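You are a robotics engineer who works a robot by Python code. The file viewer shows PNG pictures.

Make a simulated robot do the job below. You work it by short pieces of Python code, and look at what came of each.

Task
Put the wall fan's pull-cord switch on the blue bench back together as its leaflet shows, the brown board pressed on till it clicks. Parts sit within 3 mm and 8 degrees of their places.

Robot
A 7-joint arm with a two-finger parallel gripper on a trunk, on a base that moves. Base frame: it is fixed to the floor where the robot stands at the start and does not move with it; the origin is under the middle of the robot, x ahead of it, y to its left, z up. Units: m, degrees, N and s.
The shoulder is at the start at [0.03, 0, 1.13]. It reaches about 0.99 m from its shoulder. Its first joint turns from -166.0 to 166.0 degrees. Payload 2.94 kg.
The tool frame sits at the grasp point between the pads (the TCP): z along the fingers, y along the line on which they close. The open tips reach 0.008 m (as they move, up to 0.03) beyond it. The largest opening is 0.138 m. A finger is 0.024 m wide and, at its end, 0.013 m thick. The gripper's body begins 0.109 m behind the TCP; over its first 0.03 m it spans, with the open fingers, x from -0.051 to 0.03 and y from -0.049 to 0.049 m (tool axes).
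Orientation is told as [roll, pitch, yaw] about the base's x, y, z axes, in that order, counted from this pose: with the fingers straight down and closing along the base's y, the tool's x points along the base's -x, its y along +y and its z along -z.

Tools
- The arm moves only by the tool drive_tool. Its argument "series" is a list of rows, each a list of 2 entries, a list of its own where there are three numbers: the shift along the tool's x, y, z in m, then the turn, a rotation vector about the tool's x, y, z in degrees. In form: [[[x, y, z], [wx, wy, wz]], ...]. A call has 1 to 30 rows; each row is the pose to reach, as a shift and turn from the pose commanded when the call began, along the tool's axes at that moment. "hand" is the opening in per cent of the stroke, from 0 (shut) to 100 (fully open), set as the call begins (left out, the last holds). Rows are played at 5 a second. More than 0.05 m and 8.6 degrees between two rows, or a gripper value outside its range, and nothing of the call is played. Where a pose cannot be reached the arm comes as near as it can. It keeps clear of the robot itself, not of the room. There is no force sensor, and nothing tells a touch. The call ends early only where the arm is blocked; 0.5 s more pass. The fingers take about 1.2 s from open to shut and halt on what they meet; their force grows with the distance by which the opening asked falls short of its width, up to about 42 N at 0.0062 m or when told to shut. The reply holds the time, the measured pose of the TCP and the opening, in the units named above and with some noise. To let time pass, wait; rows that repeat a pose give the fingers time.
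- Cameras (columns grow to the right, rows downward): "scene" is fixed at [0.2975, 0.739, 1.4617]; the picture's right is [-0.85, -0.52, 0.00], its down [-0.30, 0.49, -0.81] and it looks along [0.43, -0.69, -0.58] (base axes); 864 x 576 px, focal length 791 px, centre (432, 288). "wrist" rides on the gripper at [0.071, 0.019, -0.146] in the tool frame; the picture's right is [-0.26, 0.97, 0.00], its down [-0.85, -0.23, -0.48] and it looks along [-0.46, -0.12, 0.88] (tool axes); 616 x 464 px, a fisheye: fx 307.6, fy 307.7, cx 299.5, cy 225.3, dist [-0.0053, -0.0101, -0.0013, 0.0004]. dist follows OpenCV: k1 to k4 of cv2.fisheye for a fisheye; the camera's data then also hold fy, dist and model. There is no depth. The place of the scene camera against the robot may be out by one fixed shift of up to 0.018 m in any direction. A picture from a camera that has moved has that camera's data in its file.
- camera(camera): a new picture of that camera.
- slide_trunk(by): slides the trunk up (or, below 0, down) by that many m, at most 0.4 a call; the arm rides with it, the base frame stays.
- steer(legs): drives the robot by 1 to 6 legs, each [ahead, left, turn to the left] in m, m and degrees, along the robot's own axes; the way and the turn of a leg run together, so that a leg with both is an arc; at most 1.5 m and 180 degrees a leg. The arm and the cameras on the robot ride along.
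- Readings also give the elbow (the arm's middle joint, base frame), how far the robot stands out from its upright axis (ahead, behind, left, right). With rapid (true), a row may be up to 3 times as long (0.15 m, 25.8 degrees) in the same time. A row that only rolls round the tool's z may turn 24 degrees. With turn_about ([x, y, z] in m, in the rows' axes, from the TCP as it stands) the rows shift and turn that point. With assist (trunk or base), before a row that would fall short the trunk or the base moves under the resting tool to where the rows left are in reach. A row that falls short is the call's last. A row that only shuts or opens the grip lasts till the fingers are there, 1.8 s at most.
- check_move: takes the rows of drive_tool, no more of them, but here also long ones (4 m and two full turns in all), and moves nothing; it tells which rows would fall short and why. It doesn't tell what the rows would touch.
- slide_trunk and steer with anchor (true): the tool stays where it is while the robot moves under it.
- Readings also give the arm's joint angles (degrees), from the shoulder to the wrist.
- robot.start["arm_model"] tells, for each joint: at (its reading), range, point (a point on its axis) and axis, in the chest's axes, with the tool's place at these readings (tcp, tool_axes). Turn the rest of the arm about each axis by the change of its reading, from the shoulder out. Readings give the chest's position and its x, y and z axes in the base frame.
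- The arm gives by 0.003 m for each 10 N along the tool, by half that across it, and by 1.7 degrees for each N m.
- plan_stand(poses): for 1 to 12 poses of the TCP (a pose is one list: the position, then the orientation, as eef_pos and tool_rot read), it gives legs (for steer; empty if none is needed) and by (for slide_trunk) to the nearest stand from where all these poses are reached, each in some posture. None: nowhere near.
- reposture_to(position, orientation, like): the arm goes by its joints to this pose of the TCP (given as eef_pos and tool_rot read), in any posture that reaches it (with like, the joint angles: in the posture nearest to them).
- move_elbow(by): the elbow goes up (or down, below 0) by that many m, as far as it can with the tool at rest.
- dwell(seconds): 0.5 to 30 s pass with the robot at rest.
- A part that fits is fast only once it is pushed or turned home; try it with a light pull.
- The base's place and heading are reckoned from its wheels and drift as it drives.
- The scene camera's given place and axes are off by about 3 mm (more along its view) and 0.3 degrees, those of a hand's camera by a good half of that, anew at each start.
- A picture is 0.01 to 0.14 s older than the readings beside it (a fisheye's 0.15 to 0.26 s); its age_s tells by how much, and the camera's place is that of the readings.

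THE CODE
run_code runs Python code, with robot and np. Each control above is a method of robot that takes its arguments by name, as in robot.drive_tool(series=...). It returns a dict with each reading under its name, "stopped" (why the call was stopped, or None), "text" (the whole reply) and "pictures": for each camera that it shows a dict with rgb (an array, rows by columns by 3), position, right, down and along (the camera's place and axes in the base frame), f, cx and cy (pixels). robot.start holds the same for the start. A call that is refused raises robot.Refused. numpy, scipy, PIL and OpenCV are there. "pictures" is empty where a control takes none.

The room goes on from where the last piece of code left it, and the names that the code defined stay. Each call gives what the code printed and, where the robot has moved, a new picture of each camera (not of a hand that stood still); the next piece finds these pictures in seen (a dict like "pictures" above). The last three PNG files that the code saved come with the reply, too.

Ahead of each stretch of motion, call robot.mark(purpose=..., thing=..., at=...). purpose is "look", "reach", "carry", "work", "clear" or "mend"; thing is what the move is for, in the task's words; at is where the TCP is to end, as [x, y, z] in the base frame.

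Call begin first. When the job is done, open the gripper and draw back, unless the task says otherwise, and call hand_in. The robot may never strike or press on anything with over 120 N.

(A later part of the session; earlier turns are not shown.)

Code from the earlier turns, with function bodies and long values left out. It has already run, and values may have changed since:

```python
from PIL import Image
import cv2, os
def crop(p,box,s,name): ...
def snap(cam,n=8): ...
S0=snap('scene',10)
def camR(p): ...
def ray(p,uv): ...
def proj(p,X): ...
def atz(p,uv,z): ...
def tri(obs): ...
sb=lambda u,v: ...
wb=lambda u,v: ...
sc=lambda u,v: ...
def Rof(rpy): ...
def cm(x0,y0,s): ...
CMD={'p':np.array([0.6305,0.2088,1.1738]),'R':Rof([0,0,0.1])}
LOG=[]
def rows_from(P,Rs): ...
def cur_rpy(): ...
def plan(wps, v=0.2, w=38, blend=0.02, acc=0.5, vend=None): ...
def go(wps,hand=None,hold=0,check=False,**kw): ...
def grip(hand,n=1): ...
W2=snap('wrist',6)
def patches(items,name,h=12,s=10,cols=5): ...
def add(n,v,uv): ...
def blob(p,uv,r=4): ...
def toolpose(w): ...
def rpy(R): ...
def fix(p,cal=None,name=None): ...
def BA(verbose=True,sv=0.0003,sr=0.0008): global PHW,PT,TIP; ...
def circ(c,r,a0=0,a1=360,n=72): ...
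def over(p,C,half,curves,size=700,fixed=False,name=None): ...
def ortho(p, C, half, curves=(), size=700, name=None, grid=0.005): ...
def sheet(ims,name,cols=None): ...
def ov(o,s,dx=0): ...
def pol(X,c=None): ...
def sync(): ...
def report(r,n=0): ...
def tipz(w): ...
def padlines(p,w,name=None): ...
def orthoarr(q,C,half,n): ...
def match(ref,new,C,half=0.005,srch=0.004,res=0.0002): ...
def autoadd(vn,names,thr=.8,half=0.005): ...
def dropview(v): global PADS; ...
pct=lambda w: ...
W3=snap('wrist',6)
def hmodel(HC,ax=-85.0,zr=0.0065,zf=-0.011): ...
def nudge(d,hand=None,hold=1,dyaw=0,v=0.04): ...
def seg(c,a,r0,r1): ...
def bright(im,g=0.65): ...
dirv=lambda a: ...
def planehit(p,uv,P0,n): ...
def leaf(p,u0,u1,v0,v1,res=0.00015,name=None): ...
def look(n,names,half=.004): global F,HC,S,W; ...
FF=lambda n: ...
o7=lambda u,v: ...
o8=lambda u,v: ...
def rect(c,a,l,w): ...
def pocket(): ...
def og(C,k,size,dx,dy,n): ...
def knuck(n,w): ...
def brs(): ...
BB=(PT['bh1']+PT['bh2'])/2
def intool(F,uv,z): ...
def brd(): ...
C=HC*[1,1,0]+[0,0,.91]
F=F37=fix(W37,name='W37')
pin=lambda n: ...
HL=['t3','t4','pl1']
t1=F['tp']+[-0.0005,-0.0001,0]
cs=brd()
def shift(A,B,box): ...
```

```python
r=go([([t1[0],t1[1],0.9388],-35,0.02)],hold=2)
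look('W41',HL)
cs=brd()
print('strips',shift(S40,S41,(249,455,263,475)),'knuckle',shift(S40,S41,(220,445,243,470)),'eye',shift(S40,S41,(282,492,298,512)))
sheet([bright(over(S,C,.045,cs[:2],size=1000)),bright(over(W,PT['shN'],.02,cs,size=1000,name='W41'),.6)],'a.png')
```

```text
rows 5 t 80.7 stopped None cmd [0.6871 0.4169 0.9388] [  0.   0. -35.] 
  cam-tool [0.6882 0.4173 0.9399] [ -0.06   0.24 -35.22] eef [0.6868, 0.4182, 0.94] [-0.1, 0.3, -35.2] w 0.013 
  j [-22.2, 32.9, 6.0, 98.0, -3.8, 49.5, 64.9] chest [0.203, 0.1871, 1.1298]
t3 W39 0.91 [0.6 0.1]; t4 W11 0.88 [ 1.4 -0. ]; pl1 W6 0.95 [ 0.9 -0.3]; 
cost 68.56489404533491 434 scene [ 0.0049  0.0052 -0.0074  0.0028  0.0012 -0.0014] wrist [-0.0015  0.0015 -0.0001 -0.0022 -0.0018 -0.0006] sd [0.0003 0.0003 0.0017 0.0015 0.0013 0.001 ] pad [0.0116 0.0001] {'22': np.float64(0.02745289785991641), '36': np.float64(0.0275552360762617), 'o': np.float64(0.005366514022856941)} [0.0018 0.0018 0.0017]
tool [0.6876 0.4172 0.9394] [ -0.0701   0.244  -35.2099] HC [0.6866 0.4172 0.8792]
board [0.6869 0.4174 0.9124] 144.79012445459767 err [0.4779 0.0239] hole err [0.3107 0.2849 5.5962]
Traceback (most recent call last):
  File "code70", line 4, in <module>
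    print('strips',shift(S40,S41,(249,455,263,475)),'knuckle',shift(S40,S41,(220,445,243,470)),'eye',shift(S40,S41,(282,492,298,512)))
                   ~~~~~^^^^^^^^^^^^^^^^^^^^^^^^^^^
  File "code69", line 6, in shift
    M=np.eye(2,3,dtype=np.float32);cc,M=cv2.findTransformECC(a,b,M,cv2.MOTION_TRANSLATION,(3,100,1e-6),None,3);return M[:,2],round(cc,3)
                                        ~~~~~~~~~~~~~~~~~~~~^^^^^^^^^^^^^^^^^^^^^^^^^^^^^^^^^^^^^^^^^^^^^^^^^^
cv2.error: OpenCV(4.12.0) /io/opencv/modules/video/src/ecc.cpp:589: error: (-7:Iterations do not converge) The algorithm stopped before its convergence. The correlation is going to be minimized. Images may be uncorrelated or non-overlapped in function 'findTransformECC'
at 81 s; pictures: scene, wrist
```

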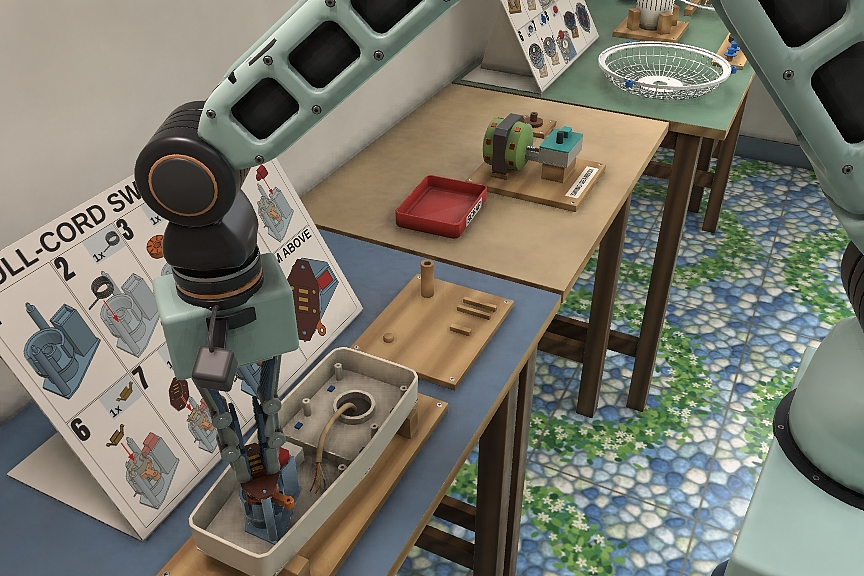

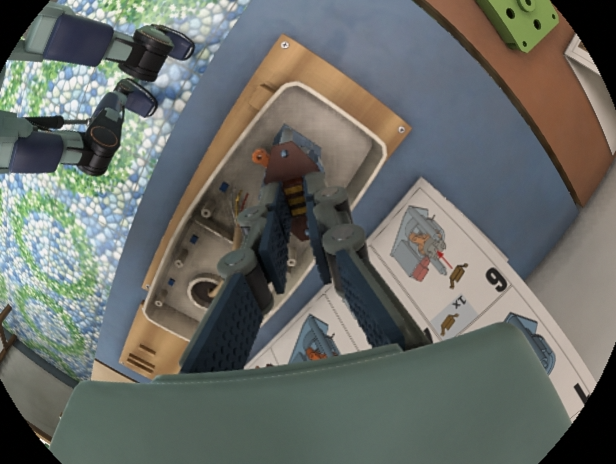

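```python
sheet([bright(over(S40,C,.04,[],size=800)),bright(over(S41,C,.04,[],size=800))],'a.png')
ims=[]
for P in (W40,W41):
    im=Image.fromarray(P['rgb']).crop((245,125,345,245)).resize((800,960),Image.BICUBIC);ims.append(bright(im))
sheet(ims,'b.png')
for l in LOG[-6:]: print(l[1]['time'],l[1]['text'].replace('\n',' | ')[:400])
```

```text
72.5 time: 72.5 | eef_pos: [0.6939, -0.0102, 0.8483] | tool_rot: [-0.2, 0.1, -85.2] | gripper_width: 0.013 | joint angles: [16.0, 41.7, -9.4, 101.2, 10.2, 38.1, 54.2] | elbow: [0.4852, 0.1079, 1.3737] | joints allow a turn about the tool's z of: [160.0, -280.0] | trunk travel left (down, up): [-0.35, 0.104] | robot x, y, heading: [0.2012, 0.1877, 0.1] | stands out: [0.547, 0.283, 0.283, 0.283] | chest 
76.1 time: 76.1 | eef_pos: [0.6865, 0.4169, 0.9517] | tool_rot: [0.1, 0.3, -35.3] | gripper_width: 0.013 | joint angles: [-22.0, 31.6, 6.1, 98.0, -3.8, 50.7, 64.9] | elbow: [0.4314, 0.2693, 1.4189] | joints allow a turn about the tool's z of: [150.0, -280.0] | trunk travel left (down, up): [-0.35, 0.104] | robot x, y, heading: [0.2012, 0.1877, 0.1] | stands out: [0.537, 0.283, 0.31, 0.283] | chest posi
77.2 time: 77.2 | eef_pos: [0.6884, 0.4167, 0.9428] | tool_rot: [0.0, 0.3, -35.3] | gripper_width: 0.013 | joint angles: [-22.2, 32.6, 6.0, 97.9, -3.8, 49.8, 65.0] | elbow: [0.4361, 0.2747, 1.4101] | joints allow a turn about the tool's z of: [150.0, -280.0] | trunk travel left (down, up): [-0.35, 0.104] | robot x, y, heading: [0.2012, 0.1877, 0.1] | stands out: [0.538, 0.283, 0.311, 0.283] | chest pos
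78.5 time: 78.5 | eef_pos: [0.6879, 0.4166, 0.9359] | tool_rot: [0.1, 0.3, -35.3] | gripper_width: 0.013 | joint angles: [-22.3, 33.2, 5.9, 98.2, -3.9, 49.0, 65.1] | elbow: [0.4415, 0.2755, 1.412] | joints allow a turn about the tool's z of: [150.0, -280.0] | trunk travel left (down, up): [-0.35, 0.104] | robot x, y, heading: [0.2012, 0.1876, 0.1] | stands out: [0.538, 0.283, 0.311, 0.283] | chest posi
79.6 time: 79.6 | eef_pos: [0.6879, 0.4165, 0.9359] | tool_rot: [0.1, 0.3, -35.3] | gripper_width: 0.013 | joint angles: [-22.2, 33.3, 6.0, 98.1, -3.8, 48.9, 65.0] | elbow: [0.4408, 0.2761, 1.4103] | joints allow a turn about the tool's z of: [150.0, -280.0] | trunk travel left (down, up): [-0.35, 0.104] | robot x, y, heading: [0.2012, 0.1877, 0.1] | stands out: [0.537, 0.283, 0.311, 0.283] | chest pos
80.7 time: 80.7 | eef_pos: [0.6868, 0.4182, 0.94] | tool_rot: [-0.1, 0.3, -35.2] | gripper_width: 0.013 | joint angles: [-22.2, 32.9, 6.0, 98.0, -3.8, 49.5, 64.9] | elbow: [0.4396, 0.275, 1.4166] | joints allow a turn about the tool's z of: [150.0, -280.0] | trunk travel left (down, up): [-0.35, 0.104] | robot x, y, heading: [0.2012, 0.1877, 0.1] | stands out: [0.539, 0.283, 0.311, 0.283] | chest posit
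at 81 s; pictures: a.png, b.png
```

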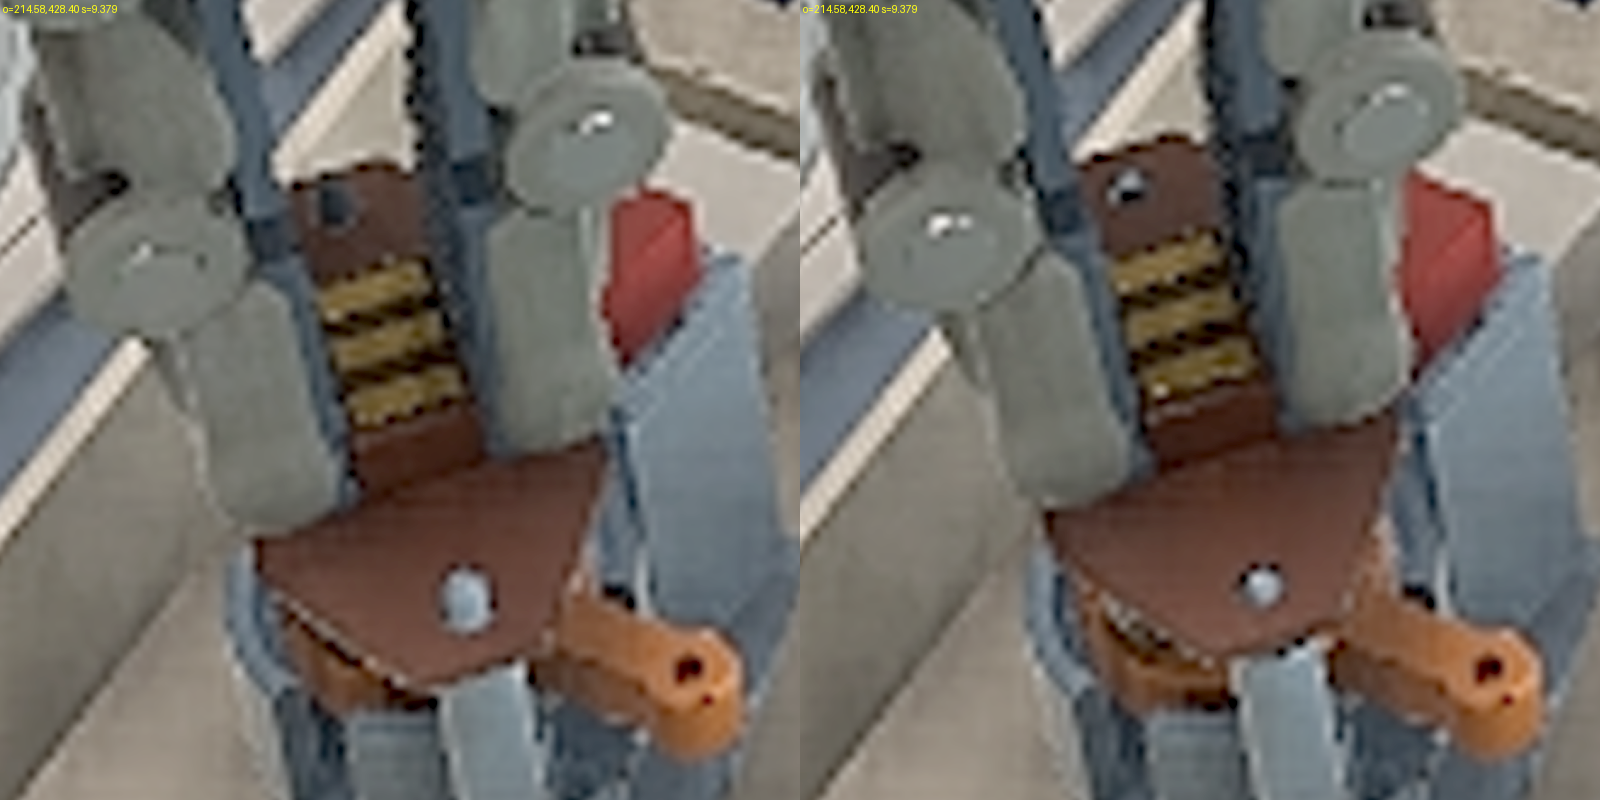

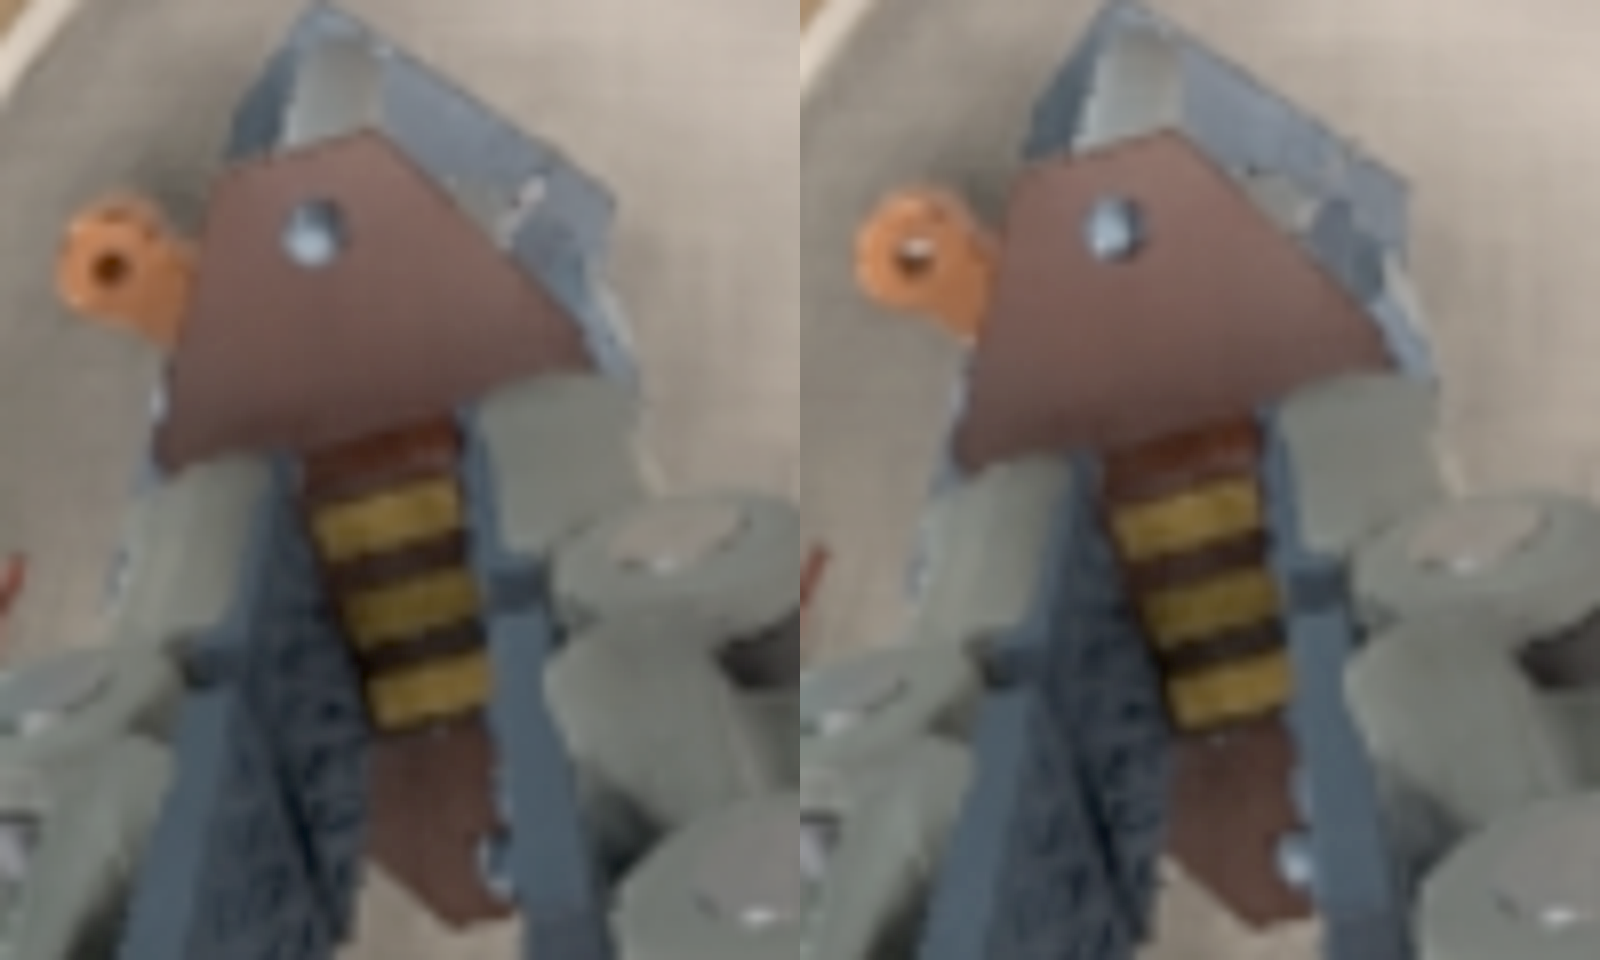

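```python
def outline(c,a):
    P=np.array([[33,6],[14,16.7],[-14,16.7],[-33,6],[-33,-6],[-14,-16.7],[14,-16.7],[33,-6],[33,6]])/1e3
    return c+P[:,:1]*dirv(a)+P[:,1:]*dirv(a+90)
cs=[outline(BB,94.8),outline(BB-[0,0,.0025],94.8)]
E=PT['bh1']
sheet([bright(over(W3,E,.012,cs,size=600,name='W3')),bright(over(S0,E,.012,cs,size=600)),bright(over(W2,E,.012,cs,size=600,name='W2')),
       bright(over(W3,E,.012,[],size=600,name='W3')),bright(over(S0,E,.012,[],size=600)),bright(over(W2,E,.012,[],size=600,name='W2'))],'a.png',3)
sheet([bright(leaf(W3,-0.26,-0.14,0.01,0.13,.00013,'W3')),bright(leaf(W2,-0.26,-0.14,0.01,0.13,.00013,'W2'))],'b.png')
b=np.array([0.6864,0.4173,0.9095])
sheet([bright(over(S40,PT['shN'],.02,[outline(b,145),outline(b-[0,0,.0025],145)]+pin('shN'),size=800)),bright(over(S40,PT['shN'],.02,[],size=800))],'c.png')
```

```text
at 81 s; pictures: a.png, b.png, c.png
```

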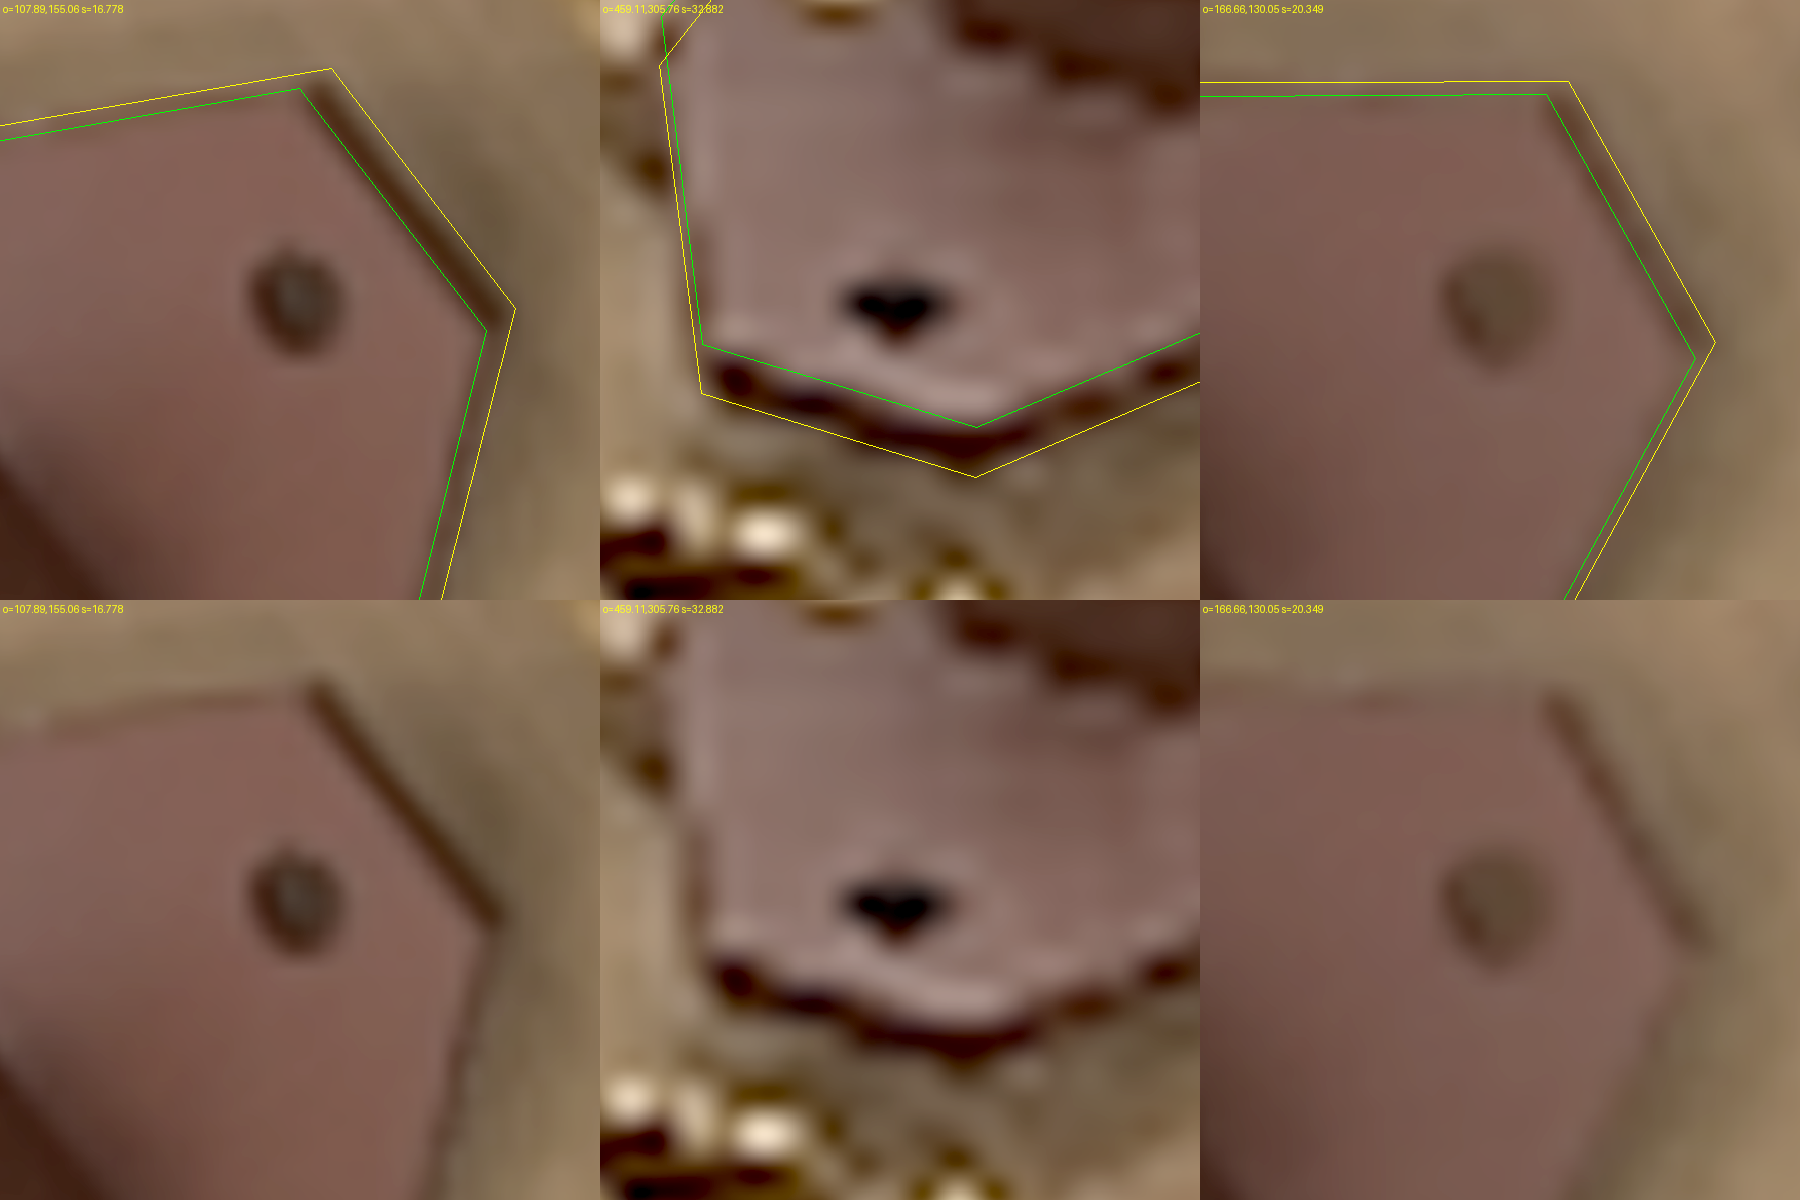

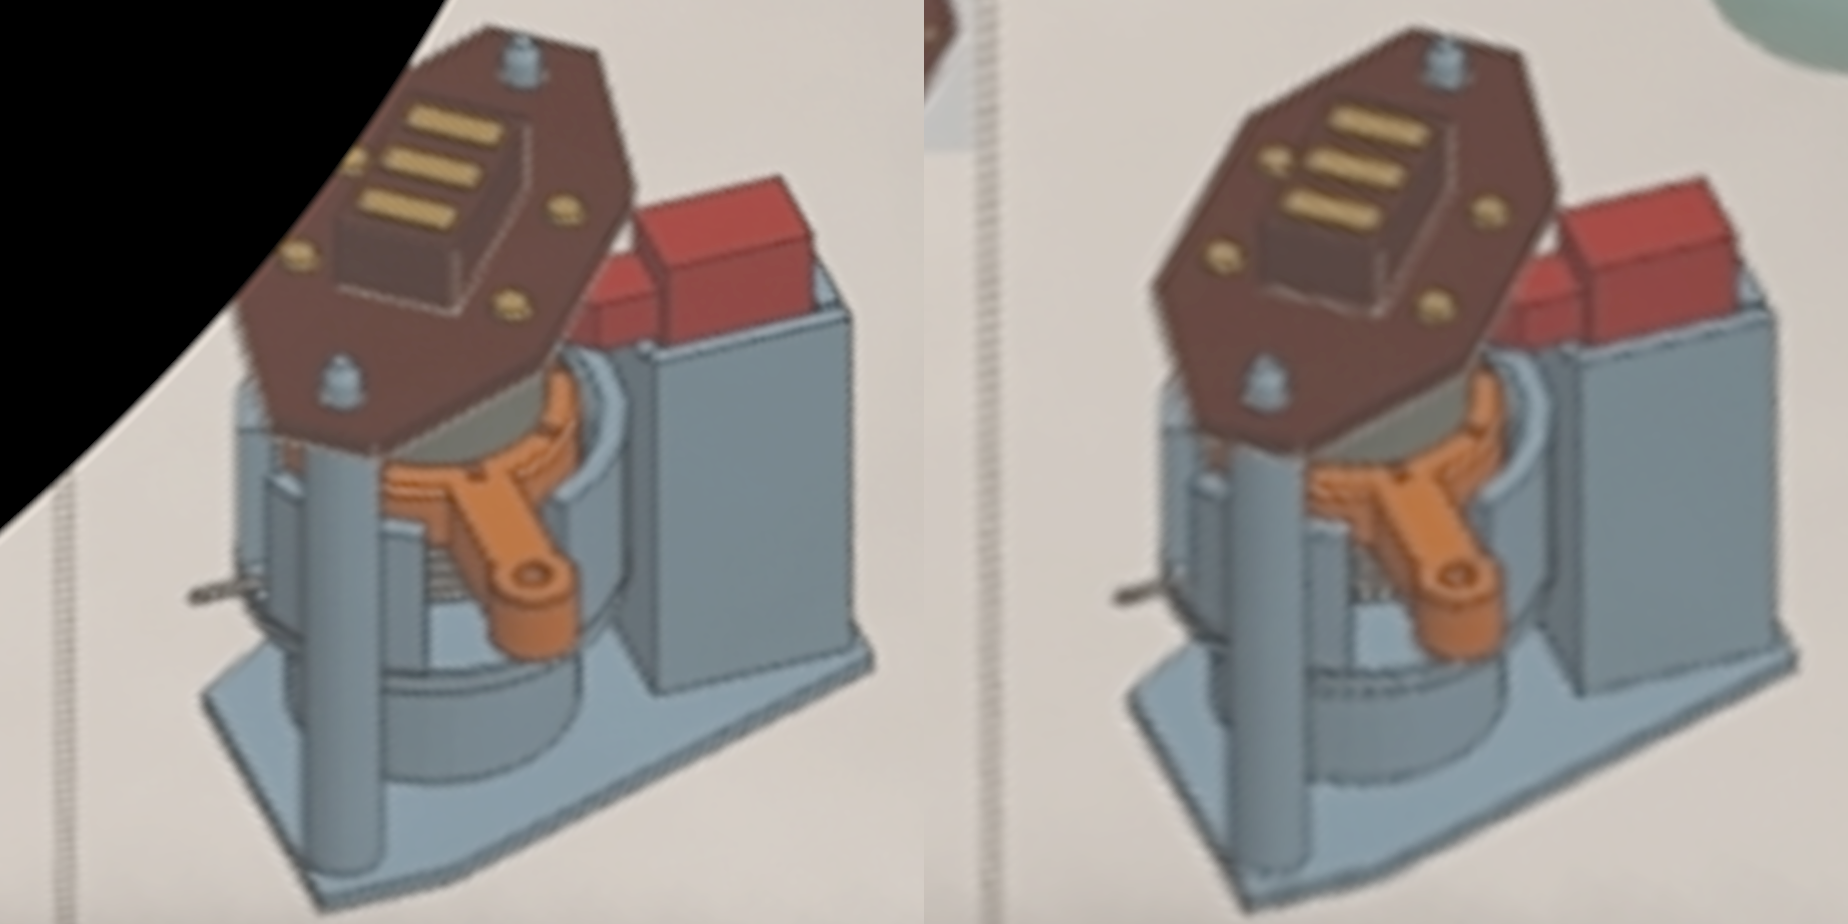

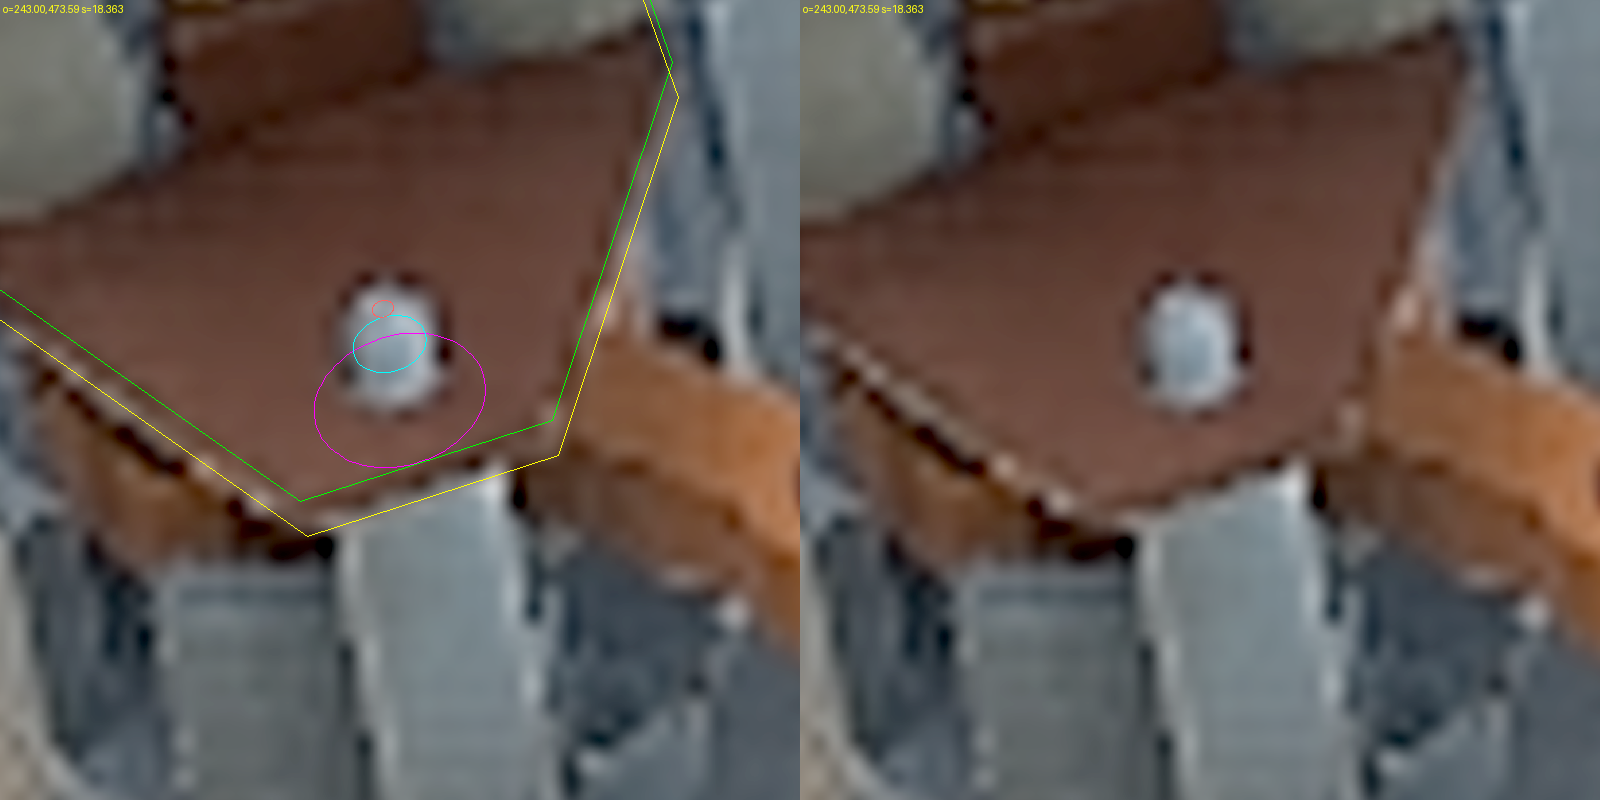

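```python
robot.mark(purpose="work",thing="brown board",at=[float(t1[0]),float(t1[1]),0.9365])
x,y=t1[0]-0.0002,t1[1]
r=go([([x,y,0.9470],-35,0.025),([x,y,0.9340],-35,0.015)],hold=1,blend=0)
look('W42',HL)
cs=brd()
sheet([bright(over(S,C,.045,cs[:2],size=800)),bright(over(W,PT['shN'],.02,cs,size=800,name='W42'),.6)],'a.png')
```

```text
rows 7 t 82.2 stopped None cmd [0.6869 0.4169 0.934 ] [  0.   0. -35.] 
  cam-tool [0.687 0.418 0.938] [  0.05   0.18 -35.13] eef [0.6861, 0.418, 0.9361] [0.0, 0.3, -35.3] w 0.013 
  j [-22.4, 33.1, 5.8, 98.3, -3.9, 48.9, 65.1] chest [0.2025, 0.1868, 1.1297]
t3 W39 0.88 [ 0.2 -0.2]; t4 W11 0.88 [-2.4 -0.2]; pl1 W6 0.94 [-1.6  1. ]; 
cost 72.9117079802634 440 scene [ 0.0047  0.0052 -0.0073  0.0029  0.0012 -0.0013] wrist [-0.0015  0.0015 -0.0001 -0.0023 -0.002  -0.0006] sd [0.0003 0.0003 0.0017 0.0015 0.0013 0.001 ] pad [0.0116 0.0001] {'22': np.float64(0.027440222005277848), '36': np.float64(0.027542777288937045), 'o': np.float64(0.005357764487587717)} [0.0018 0.0018 0.0017]
tool [0.6872 0.4179 0.9399] [  0.0569   0.1889 -35.1381] HC [0.6866 0.4172 0.8791]
board [0.6866 0.4181 0.9129] 144.86190977932876 err [0.1667 0.713 ] hole err [-0.0199  0.9494  6.1176]
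at 82 s; pictures: scene, wrist, a.png
```

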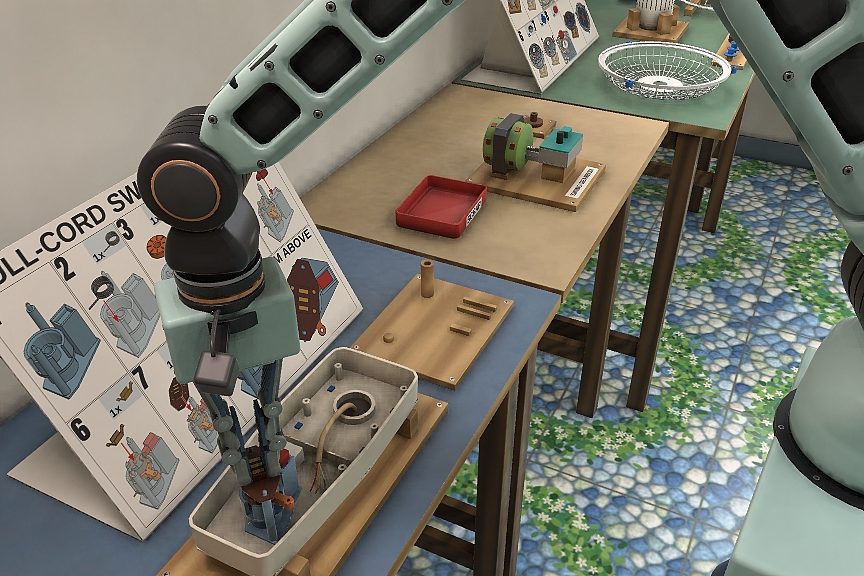

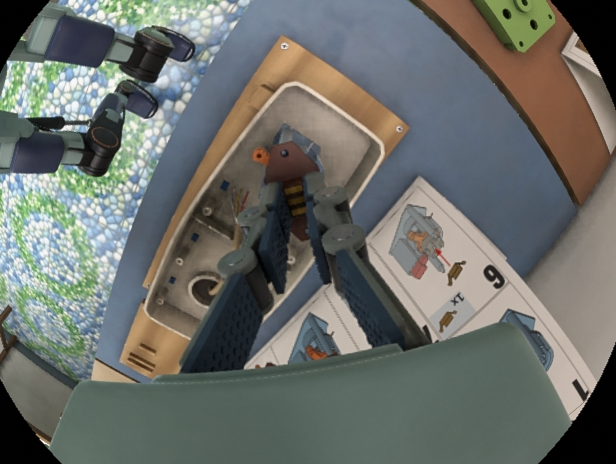

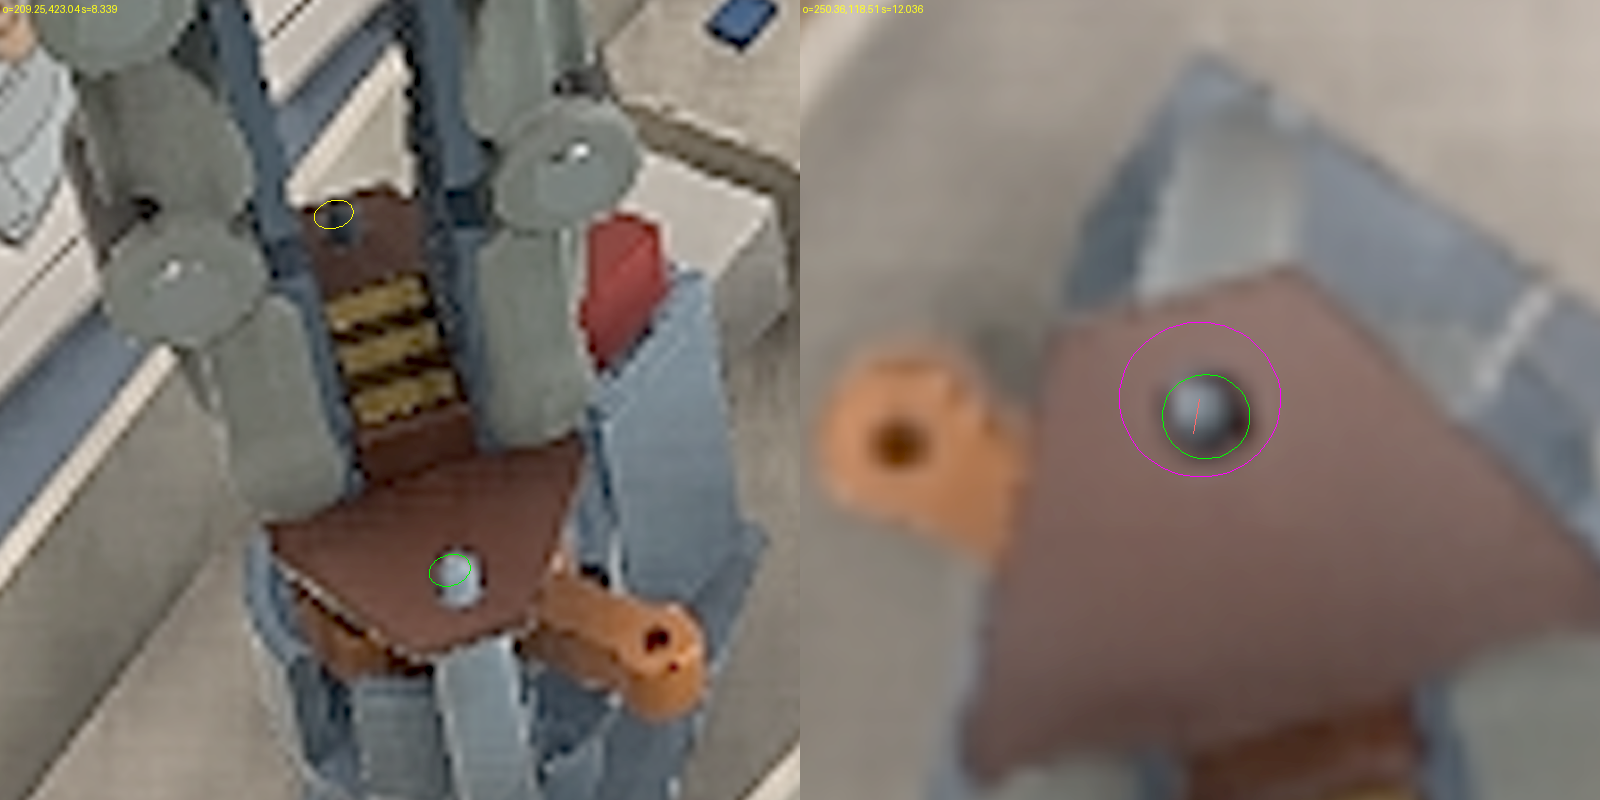

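```python
dropview('W42')
r=go([([x,y,0.9235],-35,0.015)],hold=3)
look('W43',HL)
cs=brd()
def shift(A,B,box,m=5):
    x0,y0,x1,y1=box;k=8
    g=lambda P,b:cv2.resize(P['rgb'][b[1]:b[3],b[0]:b[2]].astype(np.float32),None,fx=k,fy=k,interpolation=cv2.INTER_CUBIC)
    s=cv2.matchTemplate(g(B,(x0-m,y0-m,x1+m,y1+m)),g(A,box),cv2.TM_CCOEFF_NORMED);i,j=np.unravel_index(s.argmax(),s.shape)
    return (j/k-m,i/k-m,round(float(s.max()),2))
def cmp(A,B): print('strips',shift(A,B,(249,455,263,475)),'knuckle',shift(A,B,(222,448,241,468)),'corner',shift(A,B,(238,482,252,494)),'eye',shift(A,B,(282,492,298,512)))
cmp(S40,S42);cmp(S40,S43);cmp(S40,S41)
sheet([bright(over(S,C,.045,cs[:2],size=800)),bright(over(W,PT['shN'],.02,cs,size=800,name='W43'),.6)],'a.png')
```

```text
rows 7 t 83.7 stopped None cmd [0.6869 0.4169 0.9235] [  0.   0. -35.] 
  cam-tool [0.6869 0.4179 0.938 ] [  0.16   0.15 -35.15] eef [0.686, 0.418, 0.9361] [0.1, 0.3, -35.3] w 0.013 
  j [-22.5, 33.4, 5.8, 98.0, -3.9, 48.8, 65.1] chest [0.2007, 0.1857, 1.1293]
t3 W39 0.89 [-0.1  0.6]; t4 W11 0.91 [0.4 1. ]; pl1 W6 0.96 [0.5 0.4]; 
cost 69.4399165005881 440 scene [ 0.005   0.0052 -0.0074  0.0028  0.0013 -0.0015] wrist [-0.0015  0.0015 -0.0001 -0.002  -0.0018 -0.0005] sd [0.0003 0.0003 0.0017 0.0015 0.0013 0.001 ] pad [0.0116 0.0001] {'22': np.float64(0.02746387717644477), '36': np.float64(0.02756496829591644), 'o': np.float64(0.005371364982686588)} [0.0018 0.0018 0.0017]
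tool [0.6868 0.4174 0.9374] [  0.1559   0.1341 -35.1532] HC [0.6866 0.4172 0.8792]
board [0.6863 0.4176 0.9104] 144.84678214124378 err [-0.143   0.2201] hole err [-0.3263  0.4594  3.5413]
strips (np.float64(0.0), np.float64(0.0), 0.98) knuckle (np.float64(0.0), np.float64(0.0), 0.95) corner (np.float64(0.0), np.float64(-0.125), 0.95) eye (np.float64(0.0), np.float64(0.0), 1.0)
strips (np.float64(0.0), np.float64(0.0), 0.97) knuckle (np.float64(0.0), np.float64(0.0), 0.97) corner (np.float64(0.0), np.float64(0.0), 0.99) eye (np.float64(0.0), np.float64(0.0), 1.0)
strips (np.float64(-0.75), np.float64(-2.875), 0.87) knuckle (np.float64(-0.75), np.float64(-3.125), 0.64) corner (np.float64(-0.75), np.float64(-2.875), 0.87) eye (np.float64(0.0), np.float64(0.0), 1.0)
at 84 s; pictures: scene, wrist, a.png
```

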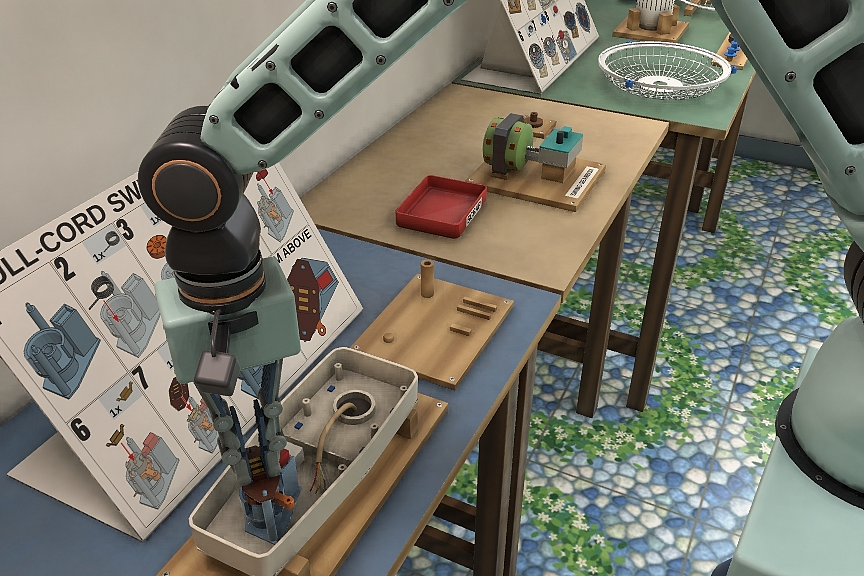

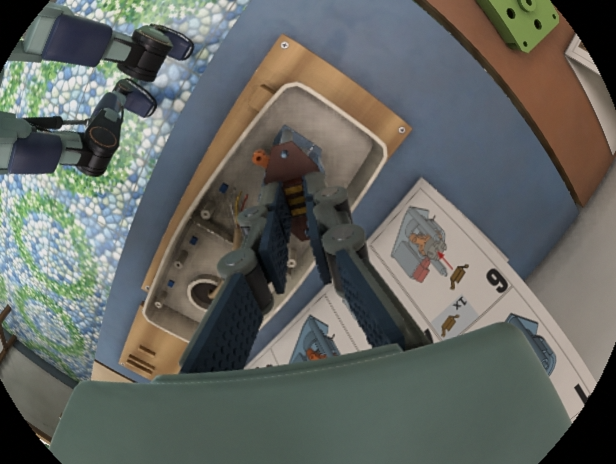

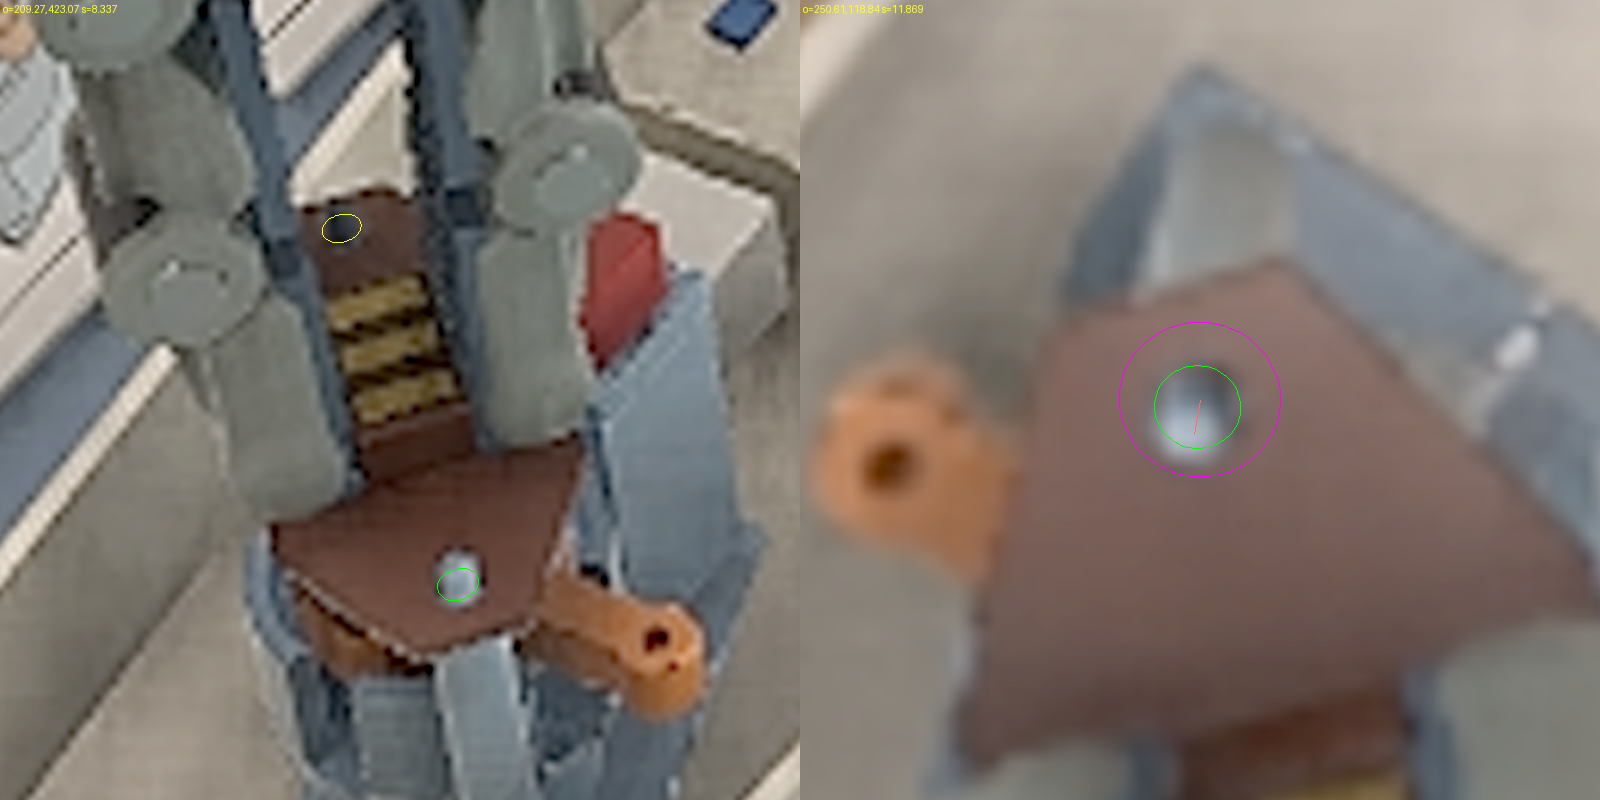

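```python
r=go([([x,y,0.9340],-35,0.018),([x,y,0.9361],-35,0.004)],hold=2,blend=0.001)
S44=snap('scene',6);W44=snap('wrist',6)
cmp(S43,S44);print('wrist screw',shift(W43,W44,(394,122,410,138)),shift(W43,W44,(251,150,267,166)))
```

```text
rows 8 t 85.4 stopped None cmd [0.6869 0.4169 0.9361] [  0.   0. -35.] 
  cam-tool [0.687  0.418  0.9379] [ -0.     0.23 -35.15] eef [0.6861, 0.418, 0.9361] [-0.1, 0.4, -35.3] w 0.013 
  j [-22.5, 33.0, 5.7, 98.4, -3.8, 48.9, 65.1] chest [0.2022, 0.1876, 1.1287]
strips (np.float64(0.0), np.float64(0.0), 0.94) knuckle (np.float64(-0.125), np.float64(0.0), 0.95) corner (np.float64(0.0), np.float64(0.0), 0.98) eye (np.float64(0.0), np.float64(0.0), 0.99)
wrist screw (np.float64(0.25), np.float64(0.0), 0.97) (np.float64(0.125), np.float64(0.0), 0.97)
at 85 s; pictures: scene, wrist
```

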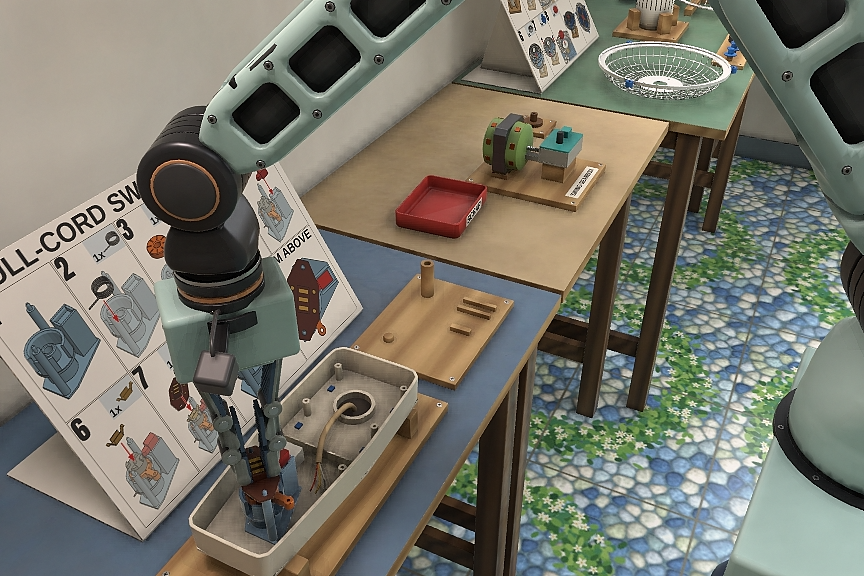

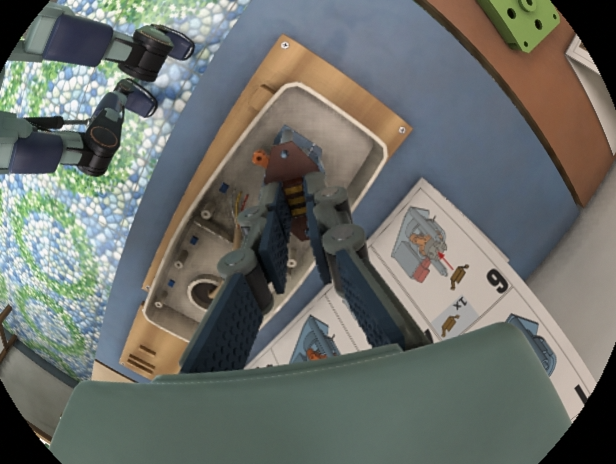

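```python
r=go([([x,y,0.9372],-35,0.003)],hold=2)
S45=snap('scene',6);W45=snap('wrist',6)
cmp(S43,S45);print('wrist screw',shift(W43,W45,(394,122,410,138)),shift(W43,W45,(251,150,267,166)),'earlier freed',shift(W40,W41,(394,122,410,138)),shift(W40,W41,(251,150,267,166)))
```

```text
rows 4 t 86.3 stopped None cmd [0.6869 0.4169 0.9372] [  0.   0. -35.] 
  cam-tool [0.687  0.4179 0.938 ] [ -0.01   0.26 -35.14] eef [0.6861, 0.418, 0.9361] [-0.1, 0.4, -35.3] w 0.013 
  j [-22.4, 33.0, 5.7, 98.4, -3.8, 48.9, 65.0] chest [0.2023, 0.1878, 1.1288]
strips (np.float64(0.0), np.float64(0.0), 0.95) knuckle (np.float64(-0.125), np.float64(0.0), 0.96) corner (np.float64(0.0), np.float64(0.0), 0.98) eye (np.float64(0.0), np.float64(0.0), 1.0)
wrist screw (np.float64(0.25), np.float64(0.125), 0.97) (np.float64(0.125), np.float64(0.0), 0.97) earlier freed (np.float64(-0.375), np.float64(-0.5), 0.96) (np.float64(0.0), np.float64(-0.375), 0.79)
at 86 s; pictures: scene, wrist
```

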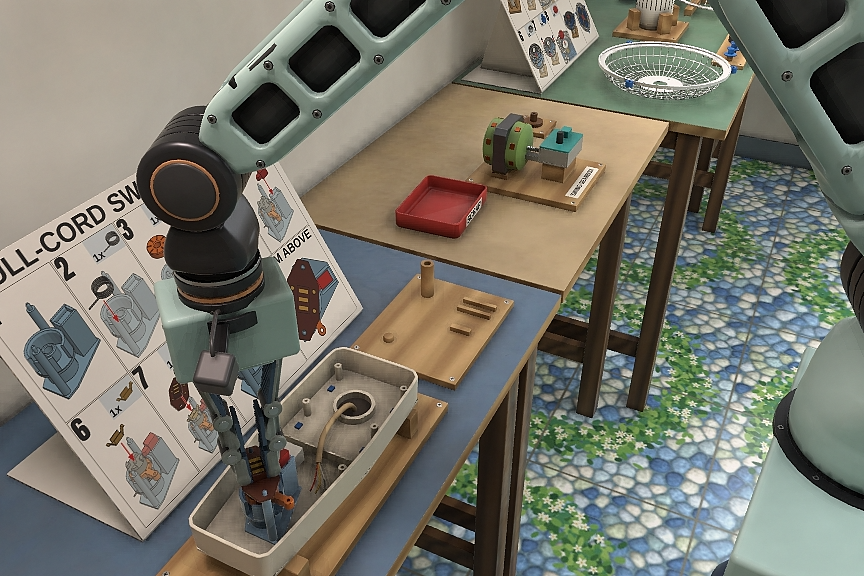

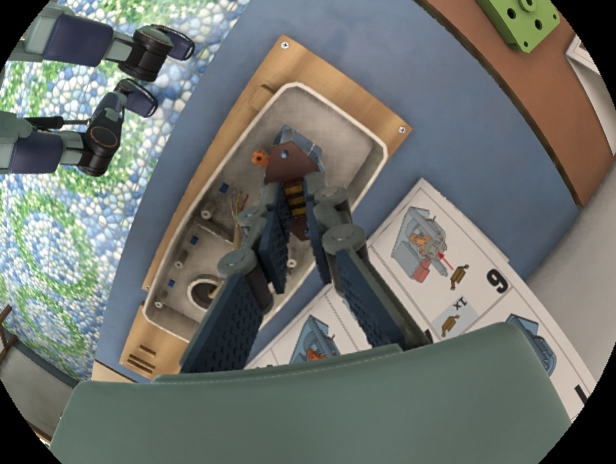

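```python
Sbefore=snap('scene',8)
robot.mark(purpose="clear",thing="brown board",at=[float(x-0.03),float(y),1.04])
r=grip(pct(0.026),1)
print(r['text'])
```

```text
rows 1 t 87.5 stopped None cmd [0.6869 0.4169 0.9372] [  0.   0. -35.] 
  cam-tool [0.6867 0.4176 0.9384] [ -0.11   0.25 -35.15] eef [0.6871, 0.4181, 0.9387] [-0.1, 0.4, -35.3] w 0.0259 
  j [-22.5, 32.9, 5.7, 98.2, -3.7, 49.2, 65.0] chest [0.2022, 0.1875, 1.1288]
time: 87.5
eef_pos: [0.6871, 0.4181, 0.9387]
tool_rot: [-0.1, 0.4, -35.3]
gripper_width: 0.0259
joint angles: [-22.5, 32.9, 5.7, 98.2, -3.7, 49.2, 65.0]
elbow: [0.4362, 0.2754, 1.4124]
joints allow a turn about the tool's z of: [150.0, -280.0]
trunk travel left (down, up): [-0.35, 0.104]
robot x, y, heading: [0.2012, 0.1877, 0.1]
stands out: [0.538, 0.283, 0.311, 0.283]
chest position: [0.2022, 0.1875, 1.1288]
chest axes: [[1.0, -0.0005, 0.0001], [0.0005, 1.0, 0.0], [-0.0001, 0.0, 1.0]]
at 88 s; pictures: scene, wrist
```

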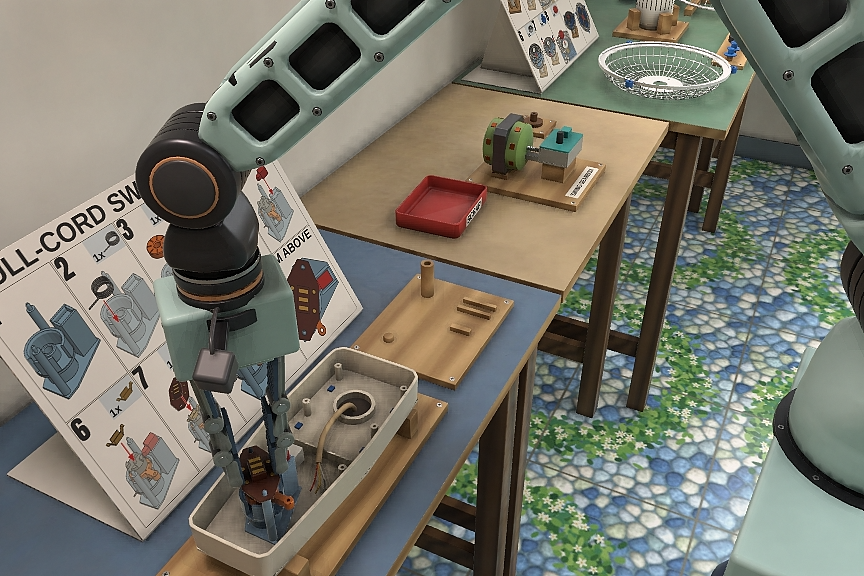

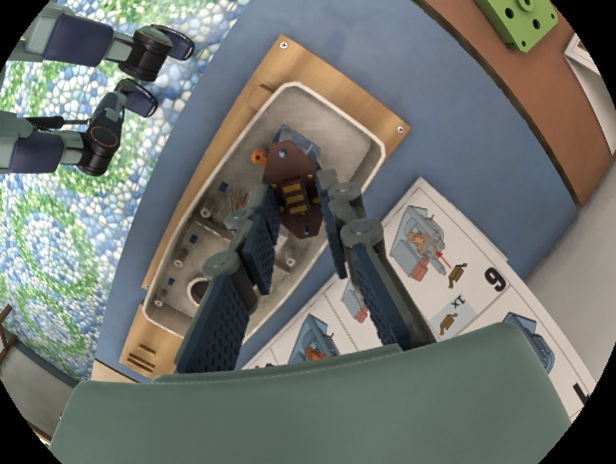

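```python
r=go([((x,y,0.975),-35,0.10),((x-0.04,y-0.01,1.05),-35,0.2)],hand=pct(0.05),hold=1)
Sfin=snap('scene',10); Wfin=snap('wrist',6)
cmp(S43,Sfin); cmp(Sbefore,Sfin)
box=(215,425,325,555)
ims=[Image.fromarray(p['rgb']).crop(box).resize((110*6,130*6),Image.LANCZOS) for p in (S43,Sfin)]
sheet(ims,'a.png')
Image.fromarray(Wfin['rgb']).resize((1232,928),Image.LANCZOS).save('b.png')
```

```text
rows 7 t 89.1 stopped None cmd [0.6469 0.4069 1.05  ] [  0.   0. -35.] 
  cam-tool [0.6472 0.4069 1.0504] [  0.06   0.24 -35.25] eef [0.646, 0.4074, 1.0494] [0.0, 0.4, -35.3] w 0.0501 
  j [-22.6, 18.6, 6.5, 100.4, -2.0, 61.2, 65.0] chest [0.2022, 0.1876, 1.1288]
strips (np.float64(-0.125), np.float64(0.0), 0.73) knuckle (np.float64(5.0), np.float64(1.625), 0.19) corner (np.float64(-0.125), np.float64(0.25), 0.71) eye (np.float64(0.0), np.float64(0.0), 0.96)
strips (np.float64(-0.125), np.float64(0.0), 0.72) knuckle (np.float64(5.0), np.float64(1.75), 0.21) corner (np.float64(-0.125), np.float64(0.125), 0.69) eye (np.float64(0.0), np.float64(0.0), 0.96)
at 89 s; pictures: scene, wrist, a.png, b.png
```

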